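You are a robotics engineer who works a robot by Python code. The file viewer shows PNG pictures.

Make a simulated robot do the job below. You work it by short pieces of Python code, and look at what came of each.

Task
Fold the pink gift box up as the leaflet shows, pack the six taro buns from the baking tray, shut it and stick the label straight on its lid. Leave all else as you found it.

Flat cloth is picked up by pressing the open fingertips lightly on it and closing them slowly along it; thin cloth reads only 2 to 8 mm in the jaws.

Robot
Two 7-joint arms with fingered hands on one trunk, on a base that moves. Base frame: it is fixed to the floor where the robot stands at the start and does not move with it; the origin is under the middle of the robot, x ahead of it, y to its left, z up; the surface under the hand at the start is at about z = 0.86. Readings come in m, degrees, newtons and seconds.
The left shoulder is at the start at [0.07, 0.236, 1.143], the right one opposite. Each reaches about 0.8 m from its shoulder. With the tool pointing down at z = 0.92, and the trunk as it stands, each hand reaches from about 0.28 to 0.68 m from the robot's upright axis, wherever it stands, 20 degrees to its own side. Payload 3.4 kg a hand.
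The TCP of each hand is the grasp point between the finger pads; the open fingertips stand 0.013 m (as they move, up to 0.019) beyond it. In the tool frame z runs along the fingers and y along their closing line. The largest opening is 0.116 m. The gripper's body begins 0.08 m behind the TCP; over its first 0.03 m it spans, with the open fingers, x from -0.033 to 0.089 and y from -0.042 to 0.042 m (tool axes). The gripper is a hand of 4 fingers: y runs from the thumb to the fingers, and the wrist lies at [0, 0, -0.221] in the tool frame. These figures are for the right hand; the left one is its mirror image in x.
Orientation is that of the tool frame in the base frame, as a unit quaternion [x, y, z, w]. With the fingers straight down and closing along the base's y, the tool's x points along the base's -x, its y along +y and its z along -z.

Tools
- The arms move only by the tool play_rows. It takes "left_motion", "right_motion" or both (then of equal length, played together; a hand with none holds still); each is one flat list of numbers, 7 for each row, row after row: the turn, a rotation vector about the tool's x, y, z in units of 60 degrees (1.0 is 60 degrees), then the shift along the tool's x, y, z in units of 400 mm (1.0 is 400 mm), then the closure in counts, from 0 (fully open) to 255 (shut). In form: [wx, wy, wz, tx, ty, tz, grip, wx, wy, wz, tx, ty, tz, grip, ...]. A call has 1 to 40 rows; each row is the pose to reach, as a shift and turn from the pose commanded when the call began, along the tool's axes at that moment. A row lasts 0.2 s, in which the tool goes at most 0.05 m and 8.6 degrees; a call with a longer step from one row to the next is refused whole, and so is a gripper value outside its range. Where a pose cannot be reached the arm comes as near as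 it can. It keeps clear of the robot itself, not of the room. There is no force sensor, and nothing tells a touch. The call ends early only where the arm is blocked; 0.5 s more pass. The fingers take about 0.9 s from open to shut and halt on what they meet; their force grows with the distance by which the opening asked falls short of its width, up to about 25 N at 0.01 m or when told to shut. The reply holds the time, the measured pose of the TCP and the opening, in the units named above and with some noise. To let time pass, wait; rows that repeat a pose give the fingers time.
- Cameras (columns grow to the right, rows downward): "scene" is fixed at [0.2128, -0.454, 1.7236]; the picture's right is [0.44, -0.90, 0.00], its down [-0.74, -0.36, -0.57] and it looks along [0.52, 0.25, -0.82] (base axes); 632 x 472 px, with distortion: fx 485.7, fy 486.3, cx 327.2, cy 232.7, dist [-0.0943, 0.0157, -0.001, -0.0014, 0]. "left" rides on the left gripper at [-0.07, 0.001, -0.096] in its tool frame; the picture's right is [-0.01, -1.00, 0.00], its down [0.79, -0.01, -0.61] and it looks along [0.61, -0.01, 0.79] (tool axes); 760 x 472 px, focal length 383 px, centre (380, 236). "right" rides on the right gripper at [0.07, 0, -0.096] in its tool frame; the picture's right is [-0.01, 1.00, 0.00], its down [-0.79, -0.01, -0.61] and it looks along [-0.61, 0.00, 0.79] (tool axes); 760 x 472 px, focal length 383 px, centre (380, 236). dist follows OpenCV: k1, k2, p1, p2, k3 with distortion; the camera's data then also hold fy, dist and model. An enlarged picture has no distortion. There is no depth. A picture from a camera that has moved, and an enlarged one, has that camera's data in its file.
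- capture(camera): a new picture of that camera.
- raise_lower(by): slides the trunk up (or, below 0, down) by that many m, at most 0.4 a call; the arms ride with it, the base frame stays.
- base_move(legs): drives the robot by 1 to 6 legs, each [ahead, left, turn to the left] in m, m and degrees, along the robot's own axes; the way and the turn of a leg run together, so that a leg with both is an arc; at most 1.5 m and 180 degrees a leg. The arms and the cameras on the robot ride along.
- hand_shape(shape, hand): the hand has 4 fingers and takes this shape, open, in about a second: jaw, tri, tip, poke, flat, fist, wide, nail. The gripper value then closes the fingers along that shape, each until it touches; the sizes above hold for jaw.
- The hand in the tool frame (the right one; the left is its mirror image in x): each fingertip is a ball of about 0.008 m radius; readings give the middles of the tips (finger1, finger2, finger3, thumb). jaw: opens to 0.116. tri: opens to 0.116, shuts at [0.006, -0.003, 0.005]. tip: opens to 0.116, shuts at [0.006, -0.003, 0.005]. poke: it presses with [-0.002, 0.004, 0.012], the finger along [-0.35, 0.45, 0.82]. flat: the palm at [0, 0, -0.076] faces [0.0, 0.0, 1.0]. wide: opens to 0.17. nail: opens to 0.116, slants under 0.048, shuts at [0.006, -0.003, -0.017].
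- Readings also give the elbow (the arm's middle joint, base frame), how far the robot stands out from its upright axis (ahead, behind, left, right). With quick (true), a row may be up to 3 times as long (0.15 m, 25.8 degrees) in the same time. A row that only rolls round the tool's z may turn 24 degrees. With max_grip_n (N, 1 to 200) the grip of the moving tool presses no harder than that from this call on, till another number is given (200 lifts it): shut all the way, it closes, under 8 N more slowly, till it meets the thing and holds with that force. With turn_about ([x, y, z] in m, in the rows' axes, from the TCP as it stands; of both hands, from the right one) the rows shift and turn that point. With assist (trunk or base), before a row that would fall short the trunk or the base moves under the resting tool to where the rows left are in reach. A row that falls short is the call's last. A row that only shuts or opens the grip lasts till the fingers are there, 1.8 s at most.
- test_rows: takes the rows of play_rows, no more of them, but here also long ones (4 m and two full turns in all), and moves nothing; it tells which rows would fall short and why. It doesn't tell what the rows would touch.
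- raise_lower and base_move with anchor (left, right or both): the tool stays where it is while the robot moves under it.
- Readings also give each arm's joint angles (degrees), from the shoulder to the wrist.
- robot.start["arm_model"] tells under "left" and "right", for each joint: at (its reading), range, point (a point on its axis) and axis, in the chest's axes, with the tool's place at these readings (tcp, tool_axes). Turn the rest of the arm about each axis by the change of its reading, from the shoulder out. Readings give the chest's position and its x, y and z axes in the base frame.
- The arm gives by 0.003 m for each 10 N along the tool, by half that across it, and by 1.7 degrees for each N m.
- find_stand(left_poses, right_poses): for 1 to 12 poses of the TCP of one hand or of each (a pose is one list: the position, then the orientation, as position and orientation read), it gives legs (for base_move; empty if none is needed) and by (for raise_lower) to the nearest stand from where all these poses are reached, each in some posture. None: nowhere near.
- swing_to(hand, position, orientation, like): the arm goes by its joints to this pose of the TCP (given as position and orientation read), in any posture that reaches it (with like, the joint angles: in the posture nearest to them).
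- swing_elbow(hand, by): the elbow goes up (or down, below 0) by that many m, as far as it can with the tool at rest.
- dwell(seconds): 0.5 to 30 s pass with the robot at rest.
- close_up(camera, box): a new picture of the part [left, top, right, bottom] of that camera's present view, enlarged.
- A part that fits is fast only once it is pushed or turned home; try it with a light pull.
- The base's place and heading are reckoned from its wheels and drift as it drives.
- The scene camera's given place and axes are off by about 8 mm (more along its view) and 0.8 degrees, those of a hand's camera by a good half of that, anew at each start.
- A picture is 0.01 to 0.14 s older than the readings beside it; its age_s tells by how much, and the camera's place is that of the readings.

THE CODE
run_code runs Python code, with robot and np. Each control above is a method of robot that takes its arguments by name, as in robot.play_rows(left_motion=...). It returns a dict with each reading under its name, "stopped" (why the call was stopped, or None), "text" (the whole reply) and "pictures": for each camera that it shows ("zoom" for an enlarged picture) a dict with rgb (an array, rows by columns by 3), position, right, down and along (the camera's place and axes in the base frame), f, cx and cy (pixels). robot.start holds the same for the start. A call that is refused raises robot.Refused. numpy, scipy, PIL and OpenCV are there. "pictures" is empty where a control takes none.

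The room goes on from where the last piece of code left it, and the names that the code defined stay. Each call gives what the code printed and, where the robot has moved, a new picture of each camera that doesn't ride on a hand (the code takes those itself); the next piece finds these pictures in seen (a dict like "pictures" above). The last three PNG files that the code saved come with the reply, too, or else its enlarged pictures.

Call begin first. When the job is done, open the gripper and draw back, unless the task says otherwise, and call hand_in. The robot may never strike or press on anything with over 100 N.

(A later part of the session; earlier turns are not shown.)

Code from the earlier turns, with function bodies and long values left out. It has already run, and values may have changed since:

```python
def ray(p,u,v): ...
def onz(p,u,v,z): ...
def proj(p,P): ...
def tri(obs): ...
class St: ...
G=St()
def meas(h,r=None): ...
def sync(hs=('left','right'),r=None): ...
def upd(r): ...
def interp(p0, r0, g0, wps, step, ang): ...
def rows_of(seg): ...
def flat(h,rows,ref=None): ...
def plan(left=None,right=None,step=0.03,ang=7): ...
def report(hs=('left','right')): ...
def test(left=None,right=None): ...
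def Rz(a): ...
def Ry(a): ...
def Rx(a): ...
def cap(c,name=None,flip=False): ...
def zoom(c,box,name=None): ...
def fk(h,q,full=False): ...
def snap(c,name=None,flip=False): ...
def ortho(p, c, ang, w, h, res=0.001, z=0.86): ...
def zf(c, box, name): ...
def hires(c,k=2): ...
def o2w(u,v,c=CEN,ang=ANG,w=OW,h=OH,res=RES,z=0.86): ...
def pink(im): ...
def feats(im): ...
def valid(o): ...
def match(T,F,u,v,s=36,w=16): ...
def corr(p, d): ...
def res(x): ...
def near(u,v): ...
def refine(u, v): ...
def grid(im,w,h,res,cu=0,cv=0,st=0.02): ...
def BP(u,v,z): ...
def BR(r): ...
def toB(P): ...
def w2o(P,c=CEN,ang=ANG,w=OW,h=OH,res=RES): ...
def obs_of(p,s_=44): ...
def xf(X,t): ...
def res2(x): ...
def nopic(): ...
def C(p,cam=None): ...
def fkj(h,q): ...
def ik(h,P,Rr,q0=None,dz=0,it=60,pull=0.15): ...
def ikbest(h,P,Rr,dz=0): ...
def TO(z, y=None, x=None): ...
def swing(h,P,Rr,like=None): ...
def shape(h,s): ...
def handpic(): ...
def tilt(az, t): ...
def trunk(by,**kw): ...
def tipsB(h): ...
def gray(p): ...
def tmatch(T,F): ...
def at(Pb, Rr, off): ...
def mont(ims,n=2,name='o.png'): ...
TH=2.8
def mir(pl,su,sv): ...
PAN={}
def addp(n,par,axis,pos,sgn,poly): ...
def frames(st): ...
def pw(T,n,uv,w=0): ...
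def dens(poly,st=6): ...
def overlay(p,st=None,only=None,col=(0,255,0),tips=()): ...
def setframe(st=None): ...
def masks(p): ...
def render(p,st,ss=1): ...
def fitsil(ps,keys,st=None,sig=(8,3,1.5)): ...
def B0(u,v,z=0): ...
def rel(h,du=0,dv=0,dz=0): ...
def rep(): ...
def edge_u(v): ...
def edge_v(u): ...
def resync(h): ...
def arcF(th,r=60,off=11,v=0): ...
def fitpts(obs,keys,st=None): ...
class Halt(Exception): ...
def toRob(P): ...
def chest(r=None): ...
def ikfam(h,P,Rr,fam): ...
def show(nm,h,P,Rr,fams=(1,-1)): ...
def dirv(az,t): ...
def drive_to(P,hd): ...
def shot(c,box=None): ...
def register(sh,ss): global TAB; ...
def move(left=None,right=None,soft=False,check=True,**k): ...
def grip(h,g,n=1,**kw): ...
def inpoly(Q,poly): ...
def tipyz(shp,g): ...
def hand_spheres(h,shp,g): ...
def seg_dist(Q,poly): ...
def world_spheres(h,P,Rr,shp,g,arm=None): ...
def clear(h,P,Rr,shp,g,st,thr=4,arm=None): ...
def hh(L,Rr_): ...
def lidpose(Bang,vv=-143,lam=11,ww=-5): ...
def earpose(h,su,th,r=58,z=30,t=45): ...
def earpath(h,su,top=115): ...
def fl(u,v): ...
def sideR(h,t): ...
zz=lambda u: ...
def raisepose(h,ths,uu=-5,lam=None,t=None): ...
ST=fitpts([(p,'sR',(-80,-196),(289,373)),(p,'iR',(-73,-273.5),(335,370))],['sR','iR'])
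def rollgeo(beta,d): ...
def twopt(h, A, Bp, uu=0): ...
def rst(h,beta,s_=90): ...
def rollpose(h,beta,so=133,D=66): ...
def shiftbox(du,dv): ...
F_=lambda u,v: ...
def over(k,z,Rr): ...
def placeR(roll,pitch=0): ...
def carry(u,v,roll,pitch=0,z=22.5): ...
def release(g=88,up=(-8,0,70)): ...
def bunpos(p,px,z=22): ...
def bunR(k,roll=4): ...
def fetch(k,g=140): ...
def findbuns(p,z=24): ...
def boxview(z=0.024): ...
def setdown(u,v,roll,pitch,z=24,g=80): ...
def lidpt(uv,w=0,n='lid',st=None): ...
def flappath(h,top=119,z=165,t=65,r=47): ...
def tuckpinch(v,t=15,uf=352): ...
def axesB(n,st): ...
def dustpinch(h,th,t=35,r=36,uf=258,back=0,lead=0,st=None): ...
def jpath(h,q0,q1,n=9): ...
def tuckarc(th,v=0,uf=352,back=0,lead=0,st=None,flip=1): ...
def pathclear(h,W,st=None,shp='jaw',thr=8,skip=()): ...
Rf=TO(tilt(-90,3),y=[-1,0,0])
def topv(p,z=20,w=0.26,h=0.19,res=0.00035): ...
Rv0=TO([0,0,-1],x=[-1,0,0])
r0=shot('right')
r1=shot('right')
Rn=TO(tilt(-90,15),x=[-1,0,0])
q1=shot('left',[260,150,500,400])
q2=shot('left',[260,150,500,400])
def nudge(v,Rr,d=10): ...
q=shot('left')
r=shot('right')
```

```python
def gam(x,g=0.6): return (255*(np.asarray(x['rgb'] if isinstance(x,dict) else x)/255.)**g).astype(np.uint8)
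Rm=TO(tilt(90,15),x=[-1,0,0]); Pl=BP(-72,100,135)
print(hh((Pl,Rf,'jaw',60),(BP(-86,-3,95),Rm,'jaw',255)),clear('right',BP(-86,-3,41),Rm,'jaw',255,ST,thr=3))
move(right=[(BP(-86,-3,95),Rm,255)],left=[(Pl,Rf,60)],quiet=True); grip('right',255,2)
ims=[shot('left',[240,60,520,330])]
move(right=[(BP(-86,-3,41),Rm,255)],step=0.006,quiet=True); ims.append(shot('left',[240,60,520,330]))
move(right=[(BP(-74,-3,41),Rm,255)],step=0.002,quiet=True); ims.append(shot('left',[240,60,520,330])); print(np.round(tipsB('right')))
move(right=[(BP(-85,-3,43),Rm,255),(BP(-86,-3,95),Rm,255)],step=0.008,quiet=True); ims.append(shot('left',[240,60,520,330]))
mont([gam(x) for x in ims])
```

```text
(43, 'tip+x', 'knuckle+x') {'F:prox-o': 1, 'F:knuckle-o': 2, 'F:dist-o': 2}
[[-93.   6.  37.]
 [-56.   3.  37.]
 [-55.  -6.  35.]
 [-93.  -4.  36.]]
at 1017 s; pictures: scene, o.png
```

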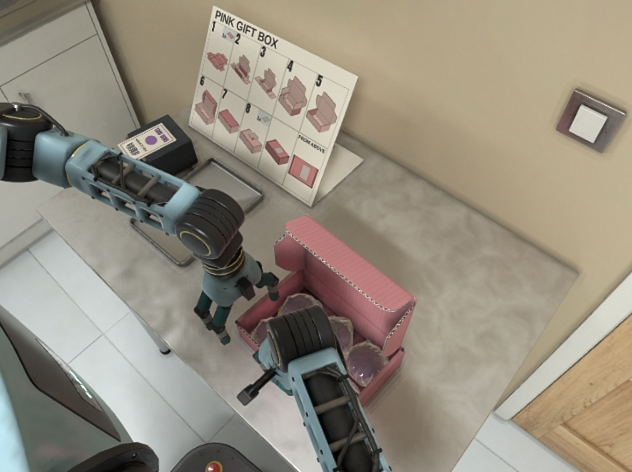

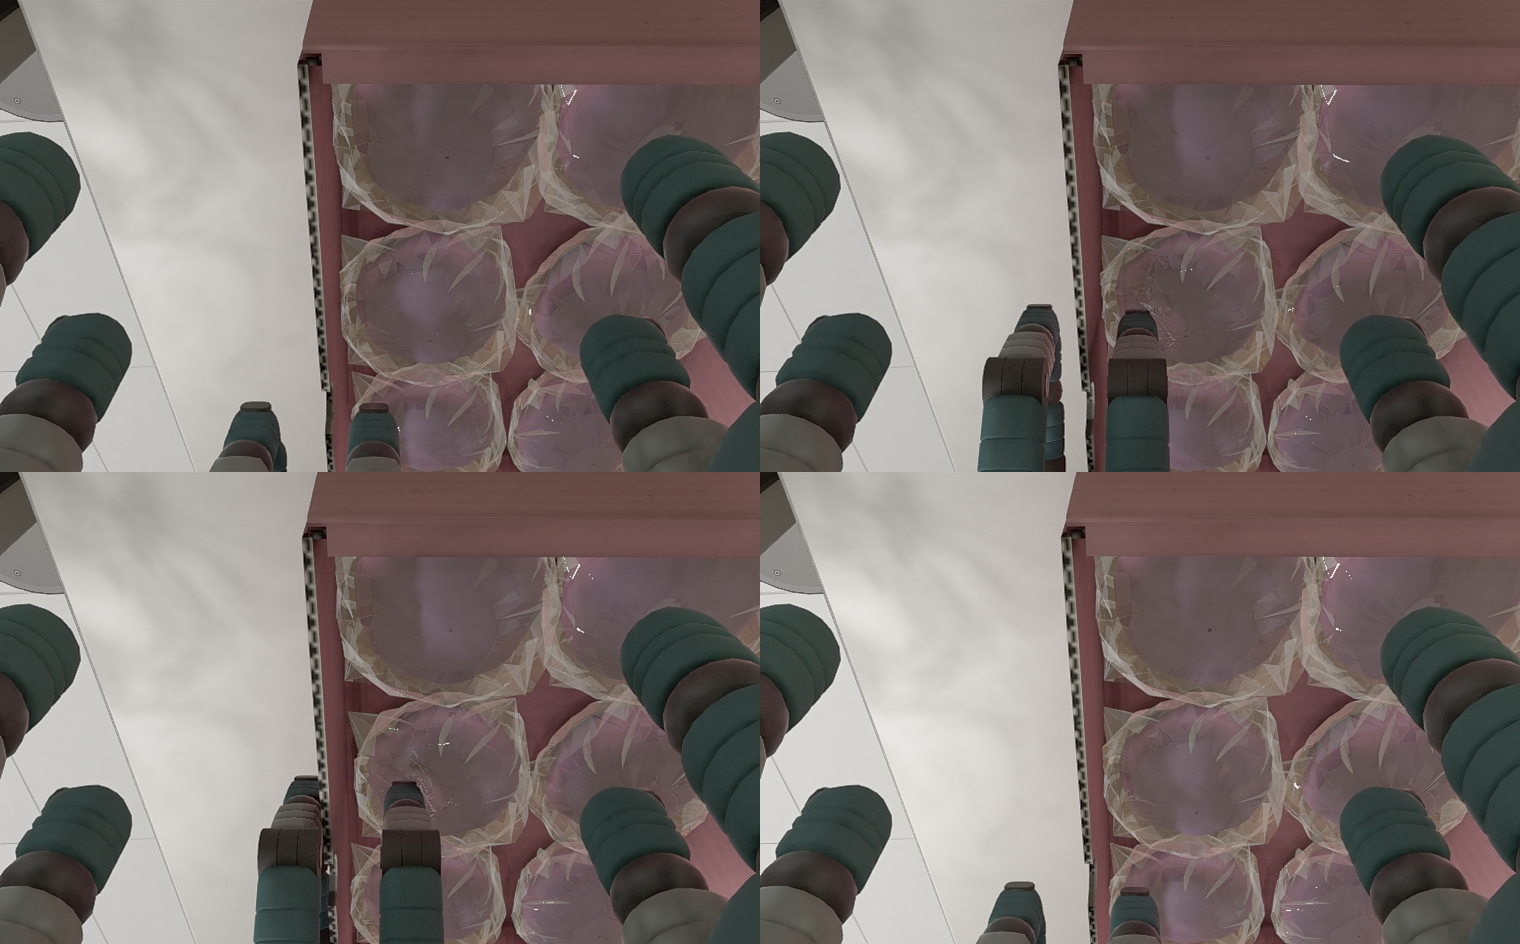

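```python
def tipsph(h):
    S,N=hand_spheres(h,'jaw',255); S=S.copy()
    for i,n in enumerate(N):
        if n.startswith('tip'): S[i,1]*=0.6
    return S,N
def touch(h,Rr,n,uv,st,gap=0.0,off=(0,0,0.005)):
    # TCP so that the hand touches the outer face of panel n, tool point off over flat point uv
    T=frames(st); M=T[n][0]*1000; nr=-M[:,2]; P0=pw(T,n,[uv],-TH/2)[0]-Rr.apply(off); S,N=tipsph(h)
    def dist(t):
        X=P0+nr*t/1000+Rr.apply(S[:,:3]); L=(X-T[n][1])@np.linalg.inv(T[n][0]).T; ins=inpoly(L[:,:2],PAN[n]['poly']); dp=np.where(ins,0,seg_dist(L[:,:2],PAN[n]['poly']))
        d=np.hypot(dp,np.maximum(-L[:,2]-TH/2,0))-S[:,3]*1000; return d.min(),N[d.argmin()]
    t=60
    for _ in range(40):
        d,nm=dist(t); t-=d
        if abs(d)<0.02: break
    return P0+nr*(t+gap)/1000,nm
def stphi(phi,tuck=None,st=None):
    s_=dict(st or ST); s_['lid']=phi+90-s_['B']
    if tuck is not None: s_['tuck']=tuck
    return s_
Rp=TO(tilt(105,28),x=[-1,0,0]); OFFR=(0.019,0,0.005)
for phi,s in[(-4,138),(10,135),(25,132),(40,129),(55,127),(70,127),(90,130)]:
    s_=stphi(phi); P,nm=touch('right',Rp,'lid',(151+s,0),s_,off=OFFR); show((phi,np.round(toB(P)),nm),'right',P,Rp,(-1,)); print('    ',clear('right',P,Rp,'jaw',255,s_,thr=8))
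for az in(0,-25):
    Rg=TO(tilt(az,50),x=[np.sin(np.radians(az)),-np.cos(np.radians(az)),0]); P,nm=touch('left',Rg,'F',(-130,0),ST); show((az,np.round(toB(P)),nm),'left',P,Rg)
    for phi in(35,45,55): print('   ',phi,clear('left',P,Rg,'jaw',255,stphi(phi),thr=25))
    print(test(left=[(BP(-140,100,140),Rg),(P,Rg)])[:300])
```

```text
(-4, array([120.,  -1., 213.]), 'dist+x')  | [ 66  31 -79  73  96 -69 -50] m46
     {'lid:dist+x': 0, 'lid:tip+x': 0, 'lid:tip-x': 0, 'tuck:dist+x': 1, 'tuck:knuckle-x': 2, 'tuck:dist-x': 3}
(10, array([ 87.,  -1., 210.]), 'tip-x')  | [ 65  36 -81  84  94 -66 -44] m49
     {'lid:tip-x': 0, 'lid:tip+x': 1, 'lid:dist-x': 1, 'tuck:dist+x': 5, 'tuck:knuckle-x': 6, 'tuck:dist-x': 7}
(25, array([ 54.,  -1., 200.]), 'tip-x')  | [ 64  40 -83  92  92 -62 -39] m51
     {'lid:tip-x': 0, 'lid:dist-x': 1, 'lid:tip+x': 2}
(40, array([ 26.,  -1., 181.]), 'tip-x')  | [ 62  42 -86  98  89 -58 -36] m46
     {'lid:tip-x': -1, 'lid:dist-x': 2, 'lid:tip+x': 2}
(55, array([  3.,  -1., 157.]), 'tip-x')  | [ 60  43 -89 100  86 -54 -34] m43
     {'lid:tip-x': -1, 'lid:dist-x': 2, 'lid:tip+x': 3}
(70, array([-15.,  -1., 129.]), 'tip-x')  | [ 58  43 -93 100  83 -50 -33] m43
     {'lid:tip-x': -1, 'lid:dist-x': 2, 'lid:tip+x': 3}
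(90, array([-29.,  -1.,  91.]), 'tip-o')  | [ 55  41 -96  97  80 -45 -33] m47
     {'lid:tip-o': -1, 'lid:dist-o': 2, 'lid:tip-x': 3}
(0, array([-95.,  -0.,  55.]), 'dist-o')  | [  62  -16 -146   91 -164   87  143] m0 | [  23   11 -102   91  -30  -81  -79] m33
    35 {'F:tip-x': -1, 'F:tip-o': -1, 'F:dist-o': 0}
    45 {'F:tip-x': -1, 'F:tip-o': -1, 'F:dist-o': 0}
    55 {'F:tip-x': -1, 'F:tip-o': -1, 'F:dist-o': 0, 'tuck:prox-x': 9, 'tuck:prox-o': 9, 'tuck:knuckle-x': 18}
every row is in reach
left fingertips at the last pose, as now bent (base frame): [[0.406, -0.227, 0.872], [0.395, -0.264, 0.872], [0.459, -0.284, 0.952], [0.471, -0.249, 0.953]]
(-25, array([-103.,    2.,   55.]), 'dist-o')  | X 16mm | [  26   25 -102  101  -32  -59  -93] m43
    35 {'F:tip-o': -1, 'F:dist-o': 0, 'F:tip+o': 5}
    45 {'F:tip-o': -1, 'F:dist-o': 0, 'F:tip+o': 5}
    55 {'F:tip-o': -1, 'F:dist-o': 0, 'F:tip+o': 5, 'tuck:prox-o': 8, 'tuck:prox-x': 16, 'tuck:knuckle-x': 18}
every row is in reach
left fingertips at the last pose, as now bent (base frame): [[0.413, -0.216, 0.872], [0.388, -0.245, 0.872], [0.437, -0.29, 0.952], [0.463, -0.264, 0.953]]
at 1017 s; pictures: scene
```

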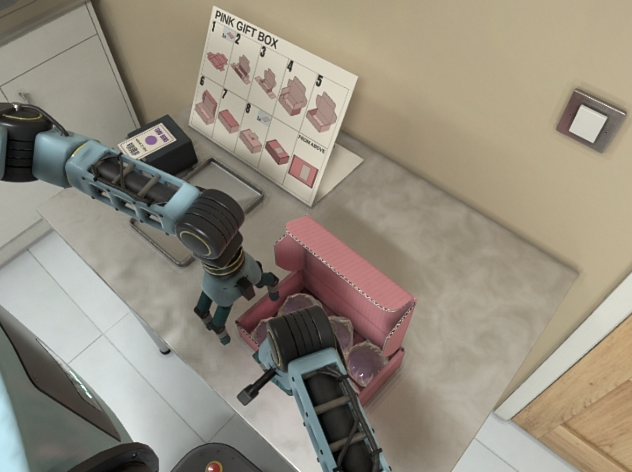

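```python
Rg=TO(tilt(0,50),x=[0,-1,0]); Pg,_=touch('left',Rg,'F',(-130,0),ST,gap=6)
P0,_=touch('right',Rp,'lid',(151+138,0),stphi(-4),off=OFFR,gap=15)
Wr=[(BP(-80,-90,150),Rv0,255),(BP(-10,-200,280),TO(tilt(90,15),x=[-1,0,0]),255),(BP(135,-140,290),Rp,255),(P0,Rp,255)]
print(pathclear('right',Wr)); move(right=Wr)
Wl=[(BP(-130,90,140),TO(tilt(0,25),x=[0,-1,0]),255),(BP(-125,0,70),Rg,255),(Pg,Rg,255)]
print(pathclear('left',Wl)); move(left=Wl)
p=shot('scene',[215,200,465,450]); q=shot('left'); r=shot('right')
mont([overlay(p,only=['dL','dR','lid','F','tuck','tL','tR']),overlay(q,only=['F','tR','lid','dR']),overlay(r,only=['tuck','lid'])])
```

```text
{}
R p [ 0.6474 -0.3283  1.0699] err mm [ 0.1 -1.  -1.8] angerr [-0.2  0.3  0. ] gap 0.0001 j [ 48  20 -43  69  68 -87 -55] elb [ 0.34 -0.51  1.25]
{'F:tip-x': 5, 'F:tip-o': 5, 'F:dist-o': 6}
L p [ 0.4224 -0.2515  0.9135] err mm [-0.3  2.  -1.9] angerr [ 0.2 -0.2 -0. ] gap 0.0 j [  34    7 -116   91  -19  -87  -68] elb [0.39 0.05 1.18]
at 1024 s; pictures: scene, o.png
```

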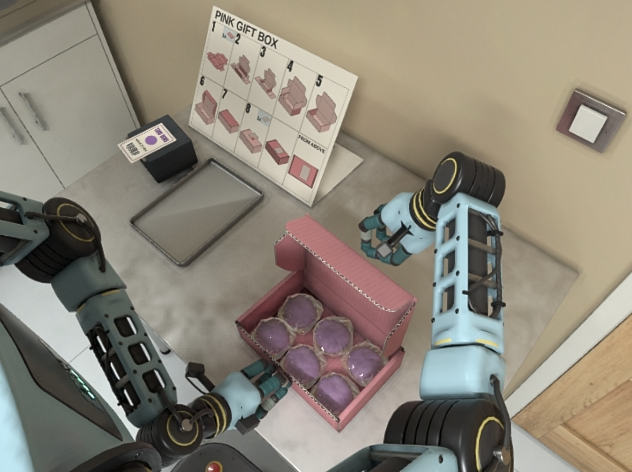

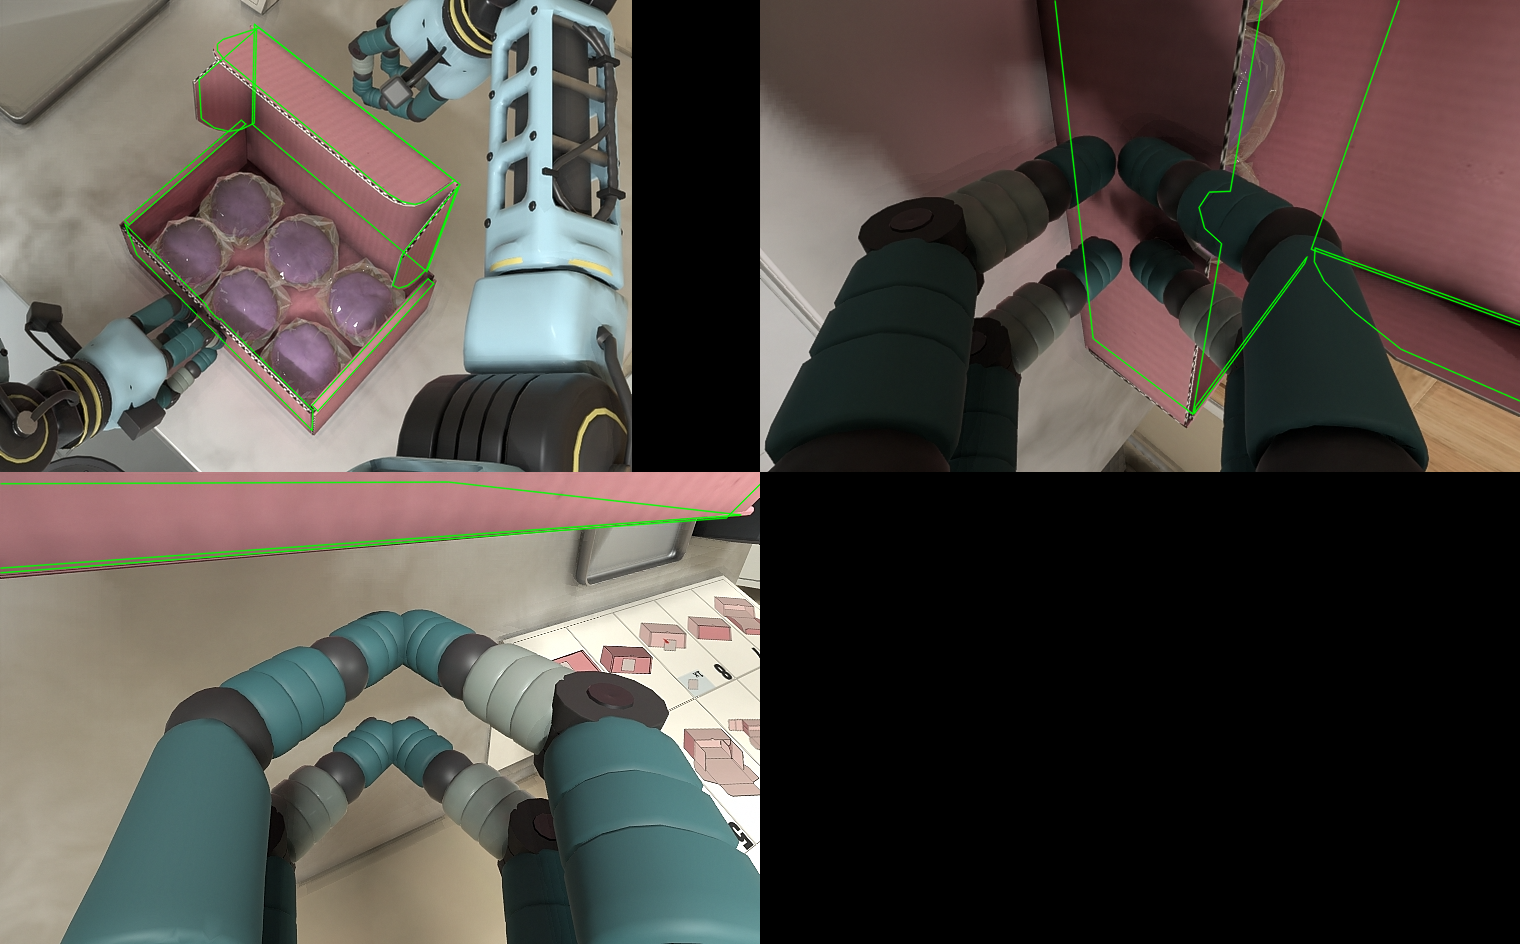

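```python
Pg,_=touch('left',Rg,'F',(-130,0),ST,gap=1.5); move(left=[(Pg,Rg,255)],step=0.004,quiet=True)
def lidw(phi,s=None,gap=0,v=0):
    az=np.interp(phi,[-4,20,55,90],[105,102,88,80]); Rr=TO(tilt(az,28),x=[-1,0,0])
    if s is None: s=np.interp(phi,[-4,25,55,90],[138,132,127,130])
    return (touch('right',Rr,'lid',(151+s,v),stphi(phi),off=OFFR,gap=gap)[0],Rr,255)
move(right=[lidw(f) for f in(-4,0,5,10,15,20,25)],step=0.007)
s_=stphi(25)
p=shot('scene',[215,215,445,445]); q=shot('left'); r=shot('right')
mont([overlay(p,s_,only=['lid','F']),overlay(q,s_,only=['F','lid']),shot('scene',[350,310,430,390]),shot('scene',[250,240,330,320])])
```

```text
R p [ 0.5694 -0.3059  1.058 ] err mm [-0.6 -3.1 -2.2] angerr [ 0.   0.1 -0. ] gap 0.0001 j [ 33  29 -43  96  65 -84 -42] elb [ 0.28 -0.54  1.22]
at 1029 s; pictures: scene, o.png
```

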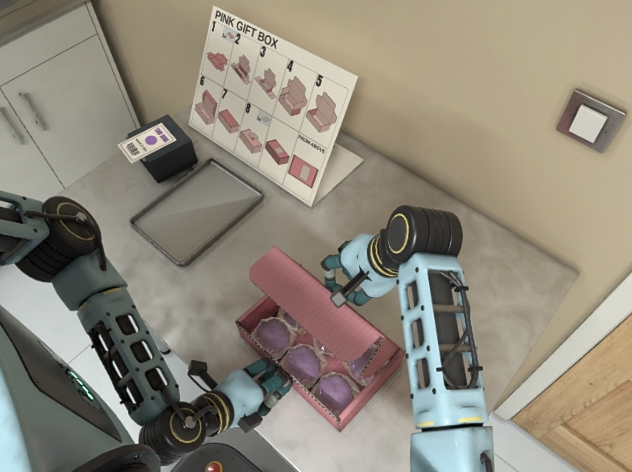

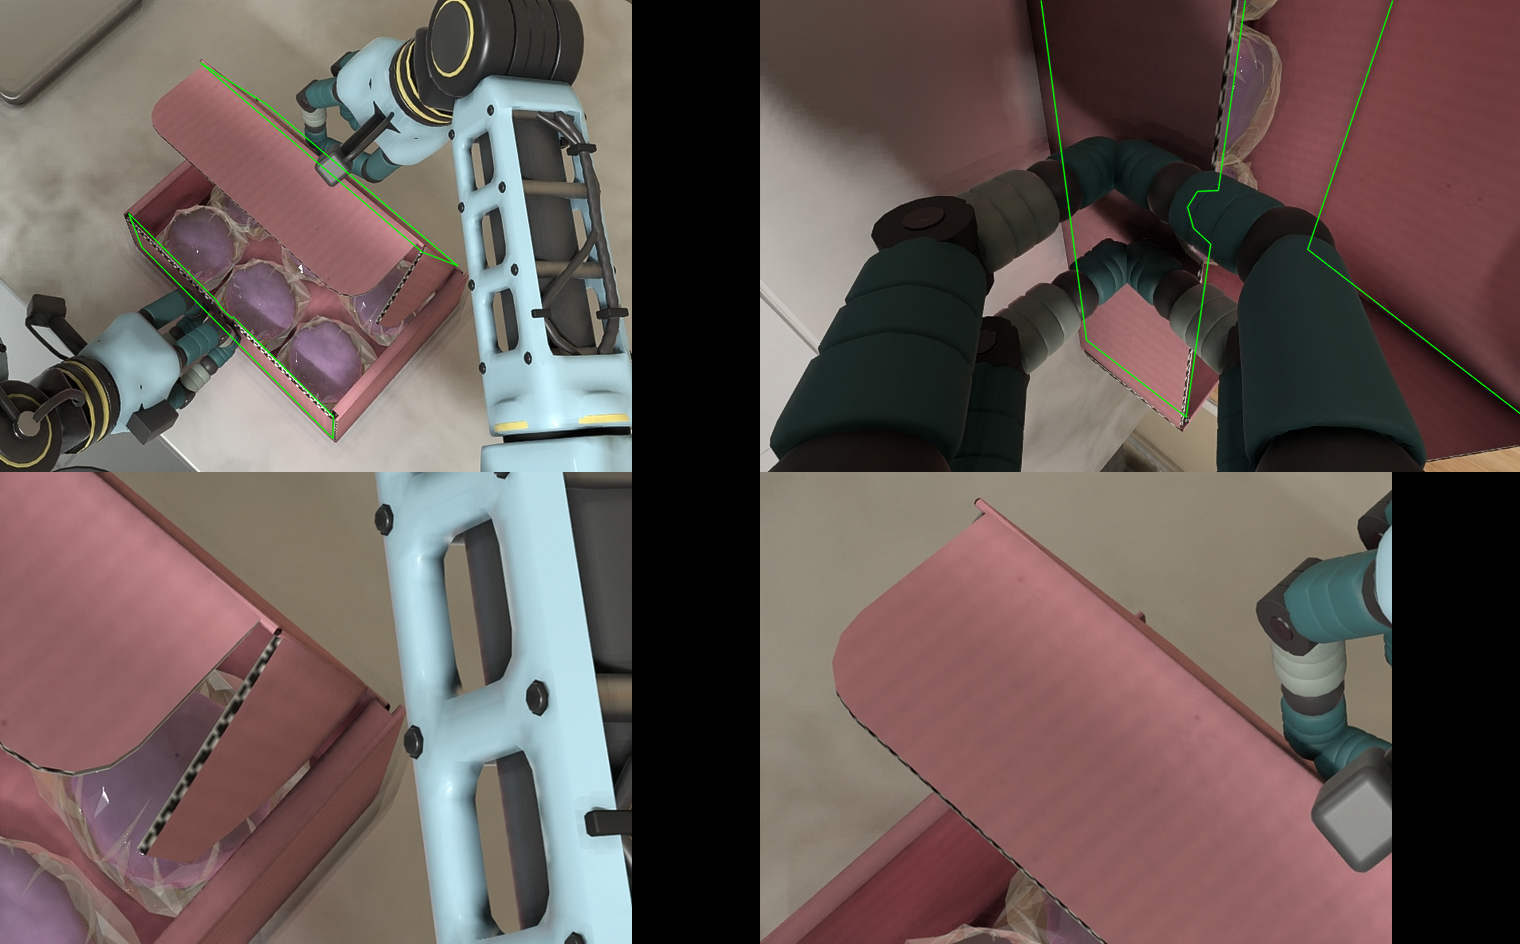

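```python
Pg1,_=touch('left',Rg,'F',(-130,0),ST,gap=6); Pg2,_=touch('left',Rg,'F',(-130,95),ST,gap=6)
move(left=[(Pg1,Rg,255),(Pg2,Rg,255)],step=0.02)
q=shot('left'); p=shot('scene',[215,215,445,445])
mont([overlay(p,s_,only=['lid','F']),gam(overlay(q,s_,only=['F','lid']))])
print(proj(q,pw(frames(s_),'dL',[(160,132)])))
```

```text
L p [ 0.4524 -0.1632  0.9157] err mm [ 0.5 -0.1  0.3] angerr [ 0.2  0.2 -0.2] gap 0.0 j [  40   24 -120  105  -23  -84  -64] elb [0.41 0.12 1.2 ]
[[604.6905  65.7948]]
at 1031 s; pictures: scene, o.png
```

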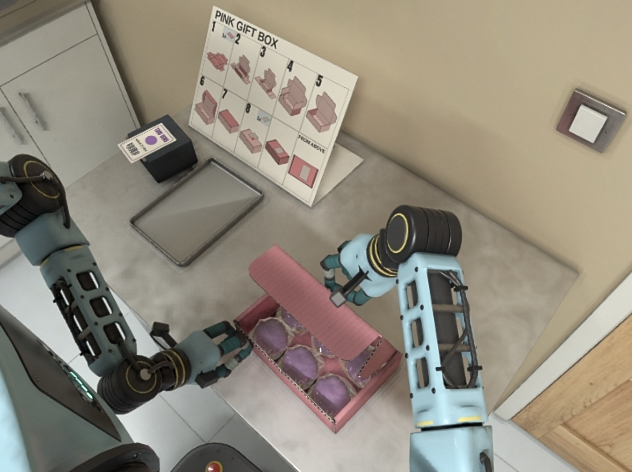

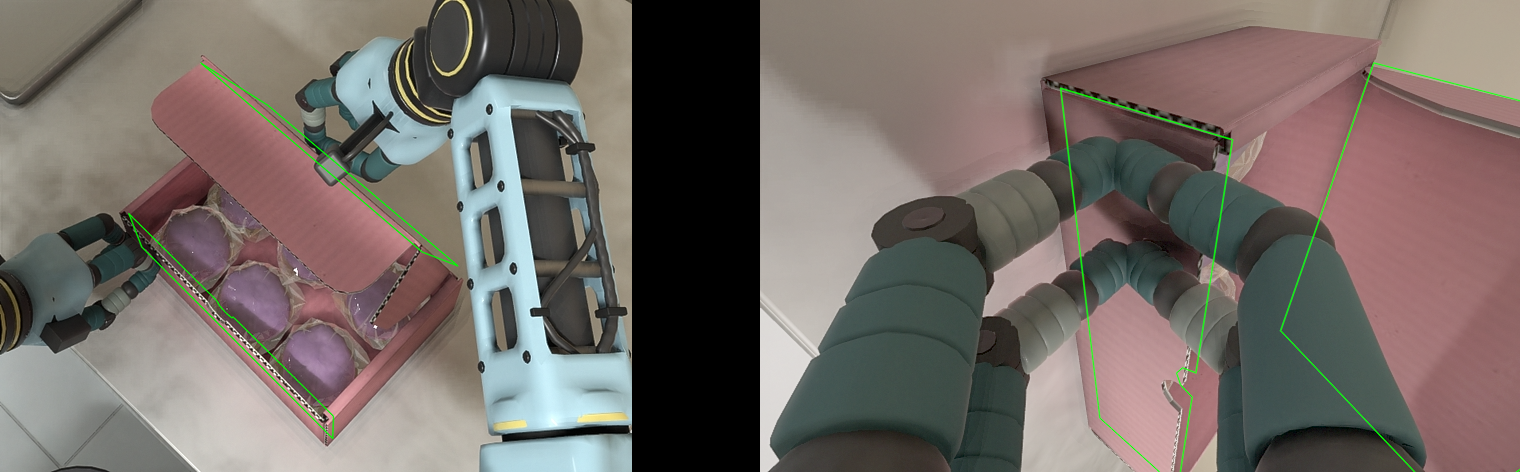

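```python
pa=shot('scene',[220,290,300,350]); pc=shot('scene',[300,380,380,440]); pb=shot('scene',[350,310,430,370])
qz=shot('left',[520,0,760,150])
mont([gam(qz),gam(overlay(qz,s_,only=['dL','tL'])),pa,pc,pb],2)
```

```text
at 1031 s; pictures: o.png
```

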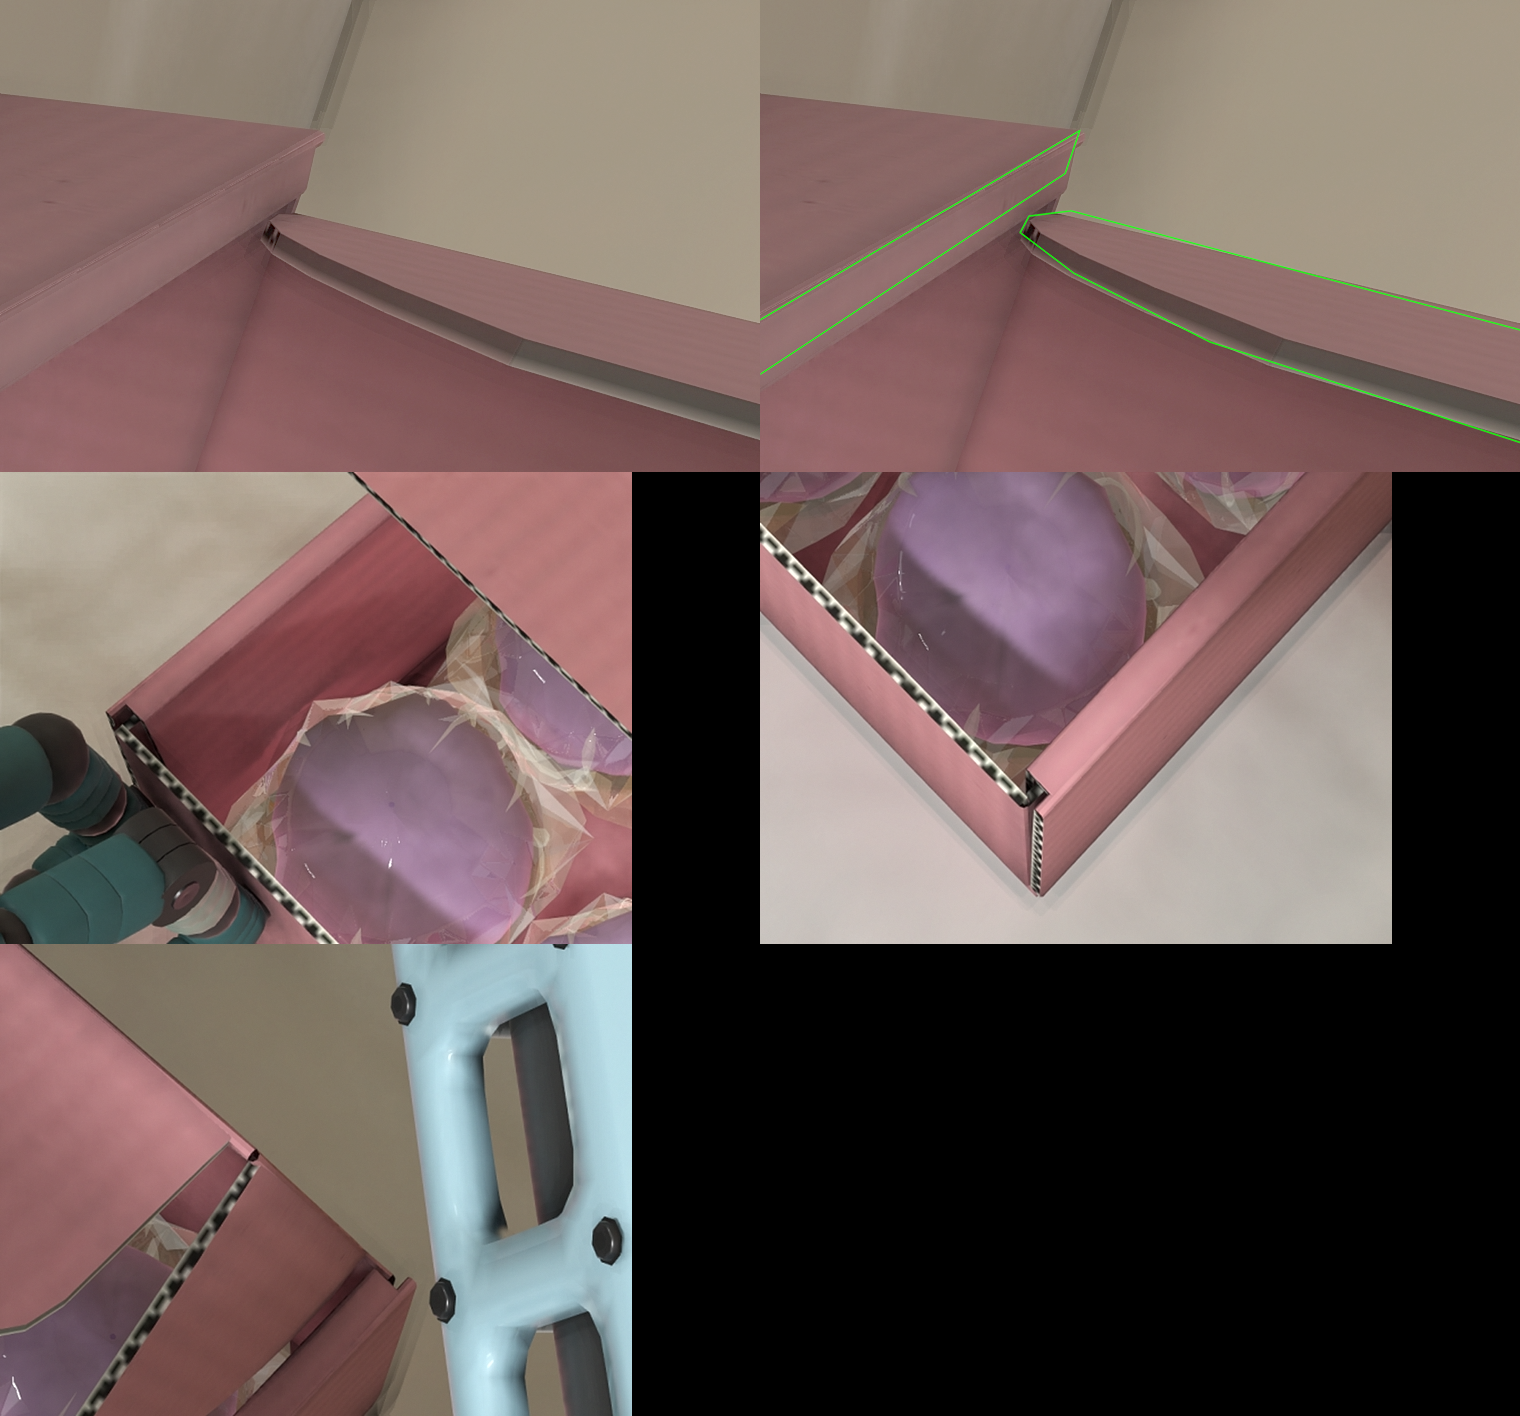

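```python
def baseob(pa=None,A=None,pc=None,Cc=None): pass
ob=[(pa,'F',[(-151,120)],(120,258)),(pa,'tL',[(-76,199)],(122,240)),(pc,'F',[(-151,-120)],(267,330)),(pc,'F',[(-79,-120)],(275,420)),(pc,'tR',[(-76,-199)],(278,310)),(pb,'tR',[(76,-199)],(399,334)),(pb,'lid',[(305,-112)],(255,211))]
st=fitpts(ob,['x','y','a','F','lid'],s_); print(toB(np.array([st['x']/1000,st['y']/1000,0.86])))
move(right=[lidw(f) for f in(20,12,4)]+[lidw(0,gap=8)],step=0.007)
pa=shot('scene',[220,290,300,350]); pc=shot('scene',[300,380,380,440]); pb=shot('scene',[350,280,450,370]); p=shot('scene',[215,200,465,450])
s0=stphi(3,st=st)
mont([overlay(pa,s0,only=['F','tL']),overlay(pc,s0,only=['F','tR']),overlay(pb,s0,only=['lid','tR']),overlay(p,s0,only=['lid','tuck'])])
```

```text
{'x': 514.2, 'y': -281.4, 'a': -18.3, 'F': 89.2, 'lid': 24.5} [-5.7 -3.1  4.2 -0.6  3.3  0.2 -4.5 -8.4  7.9  5.5 -9.6  3.4  2.9  2.4]
[-5.4471  1.5954  0.    ]
R p [ 0.6304 -0.3229  1.0709] err mm [-0.9 -0.7 -2.1] angerr [ 0.1  0.  -0.2] gap 0.0001 j [ 44  22 -43  76  68 -87 -52] elb [ 0.33 -0.51  1.24]
at 1034 s; pictures: scene, o.png
```

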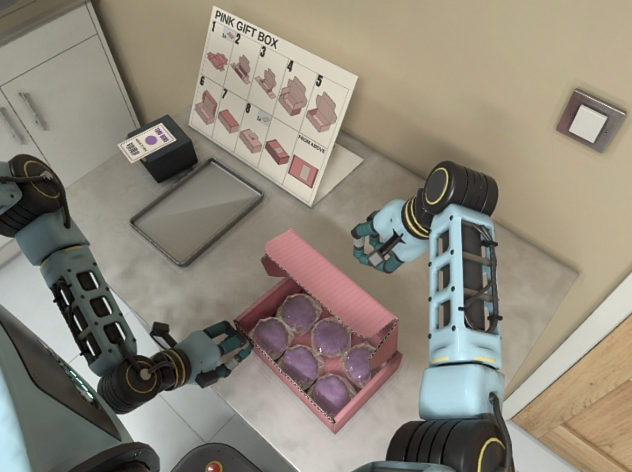

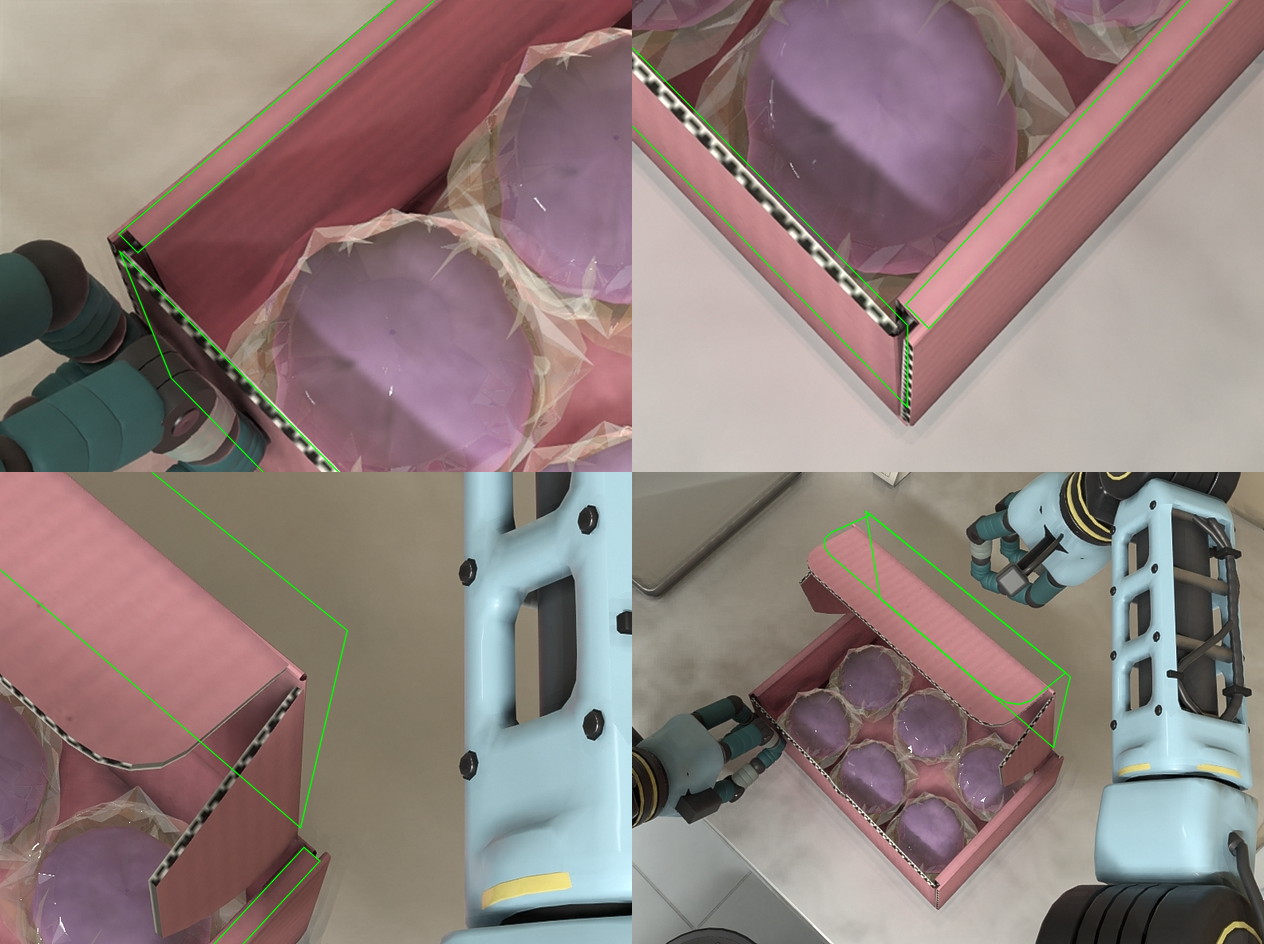

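```python
ST.update(st); ST['lid']=11+90-ST['B']; setframe()
Pg,_=touch('left',Rg,'F',(-130,88),ST,gap=1.0); Pg1,_=touch('left',Rg,'F',(-130,90),ST,gap=5)
move(left=[(Pg1,Rg,255),(Pg,Rg,255)],step=0.004,quiet=True)
move(right=[lidw(8,gap=12,v=80)],quiet=True)
move(right=[lidw(f,v=80) for f in(11,16,21,26,30)],step=0.007,quiet=True)
qa=shot('left',[480,0,760,175])
move(right=[lidw(f,v=80) for f in(33,36)],step=0.005)
s_=stphi(36); qb=shot('left',[480,0,760,175]); p=shot('scene',[215,215,445,445])
mont([gam(qa),gam(overlay(qb,s_,only=['dL','tL'])),overlay(p,s_,only=['lid','F','tR']),shot('scene',[330,320,420,400])])
```

```text
R p [ 0.5697 -0.219   1.0464] err mm [ 0.1 -1.5 -1.9] angerr [ 0.2 -0.   0. ] gap 0.0001 j [ 34  19 -50  95  56 -80 -33] elb [ 0.3 -0.5  1.2]
at 1040 s; pictures: scene, o.png
```

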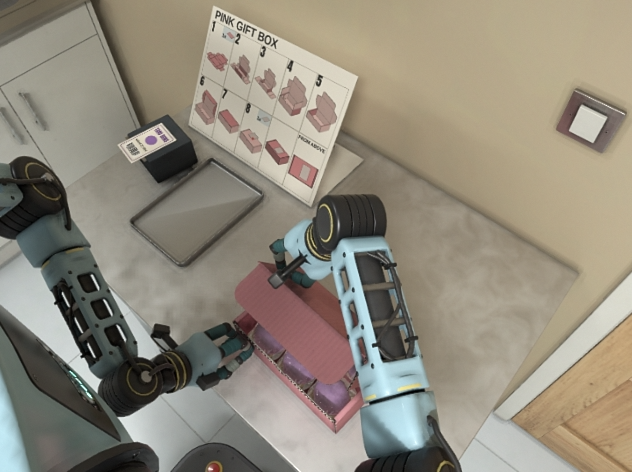

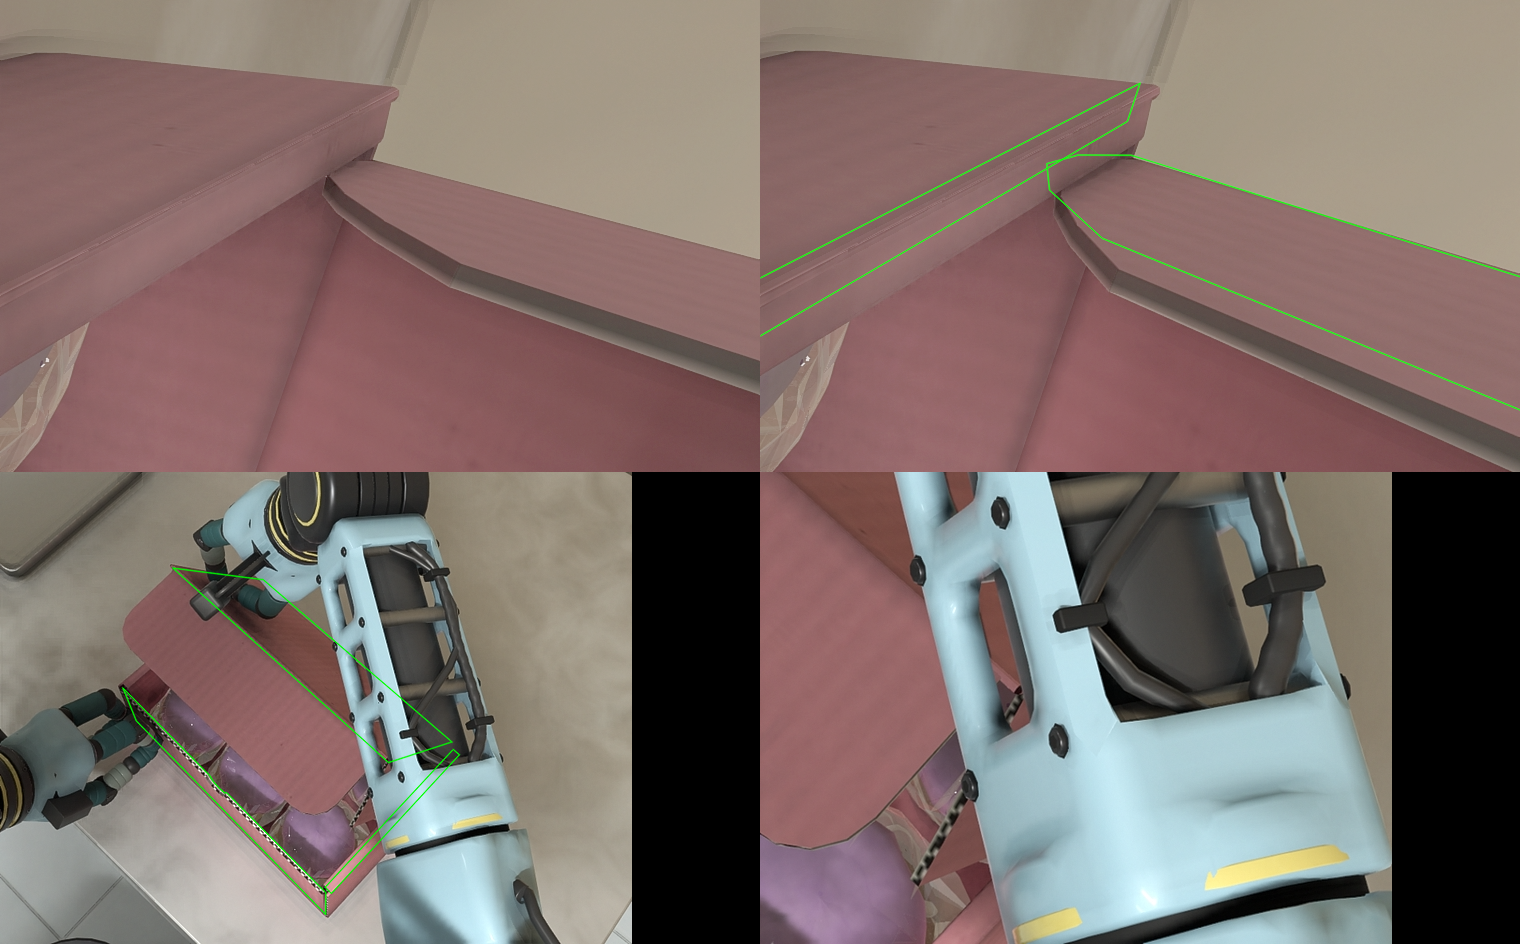

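```python
print(clear('left',*G.cmd['left'],'jaw',255,stphi(51),thr=20))
move(right=[lidw(f,v=80) for f in(40,44,48,51)],step=0.005)
upd(robot.dwell(seconds=2))
ST['dL']=88
s_=stphi(51); q=shot('left'); p=shot('scene',[215,215,445,445]); r=shot('right')
mont([gam(overlay(q,s_,only=['dL','tL','tuck'])),overlay(p,s_,only=['lid','F','tR','tuck']),overlay(r,s_,only=['lid','dL','tL'])])
```

```text
{'F:tip-x': 0, 'F:tip-o': 0, 'F:dist-x': 1, 'eFL:tip-o': 7, 'eFL:dist-o': 7, 'eFL:tip+o': 11, 'sL:tip-o': 10, 'sL:dist-o': 10, 'sL:tip+o': 13, 'tL:dist-o': 9, 'tL:tip-o': 16, 'iL:tip-o': 8, 'iL:dist-o': 8, 'iL:tip+o': 14}
R p [ 0.5459 -0.211   1.0244] err mm [-0.2 -0.8 -1.9] angerr [ 0.   0.  -0.1] gap 0.0001 j [ 28  22 -52 100  49 -76 -30] elb [ 0.27 -0.5   1.19]
at 1044 s; pictures: scene, o.png
```

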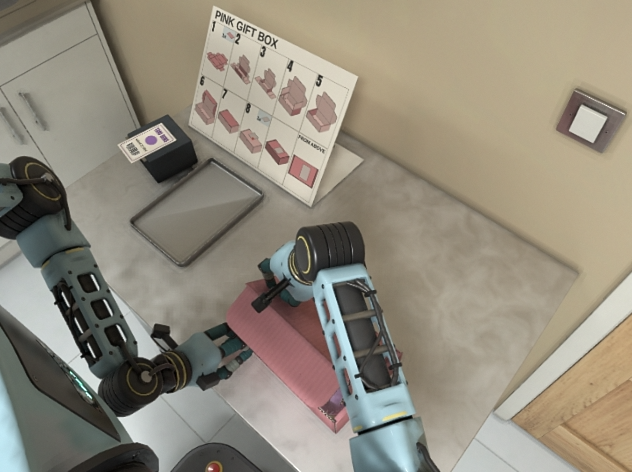

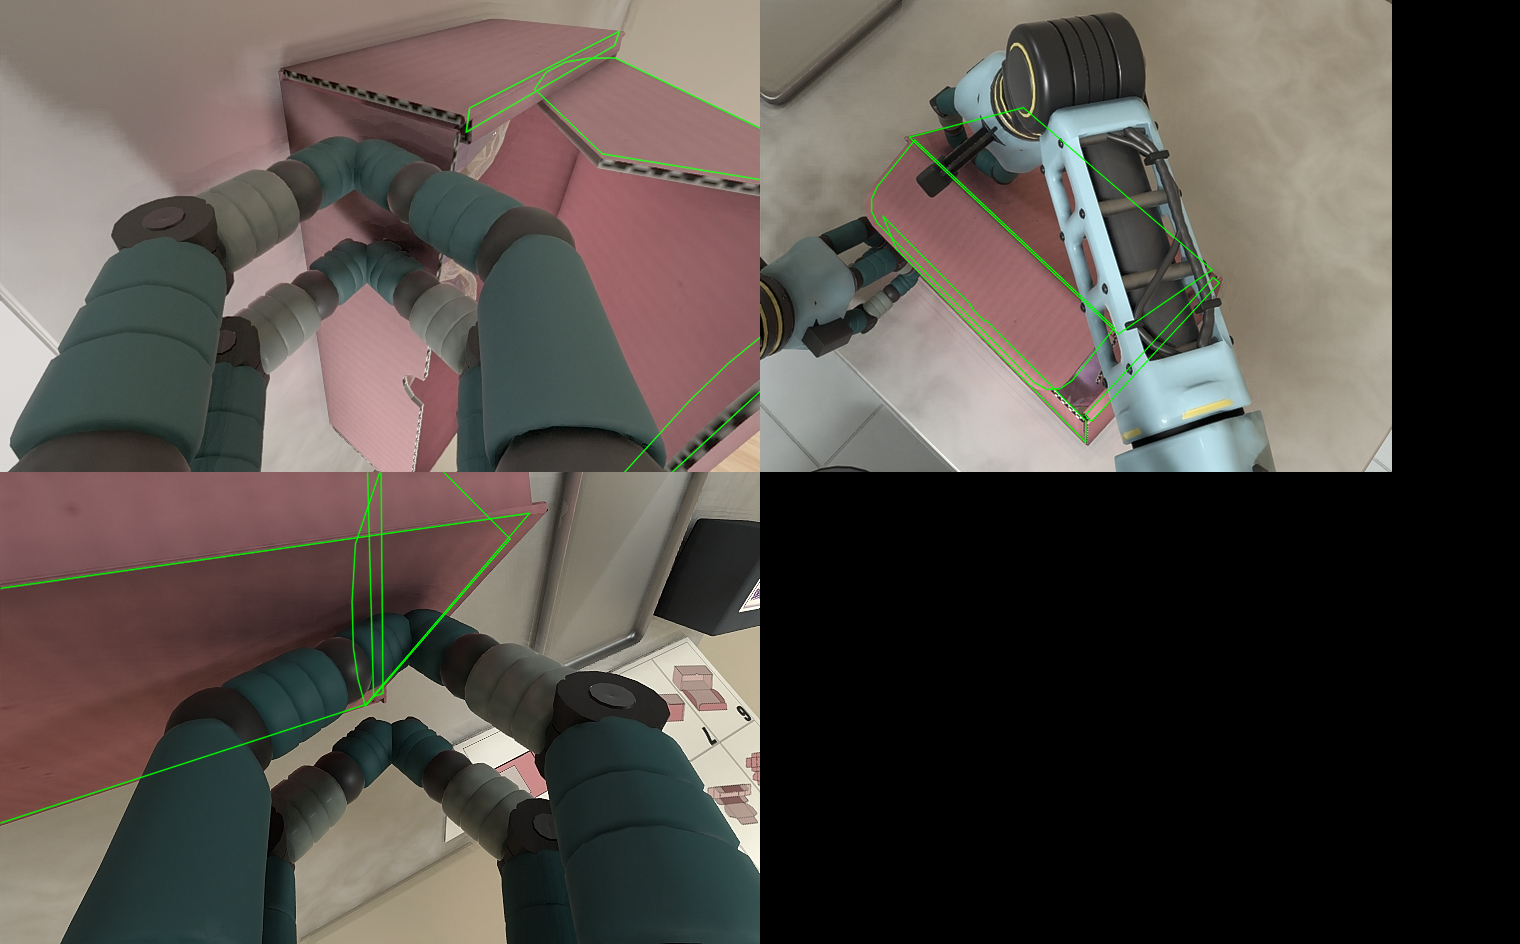

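```python
move(right=[lidw(f,v=80) for f in(45,38,30,24)]+[lidw(22,gap=12,v=80)],step=0.008,quiet=True)
move(right=[lidw(22,gap=15,v=0)],left=[(rel('left',-25,0,5),Rg,255)],quiet=True)
q=shot('left'); p=shot('scene',[215,215,445,445]); r=shot('right'); s_=stphi(35)
mont([gam(overlay(q,s_,only=['dL','tL','tuck','F'])),overlay(p,s_,only=['lid','F','tR','tuck']),overlay(r,s_,only=['lid','dL','tL'])])
```

```text
at 1049 s; pictures: scene, o.png
```

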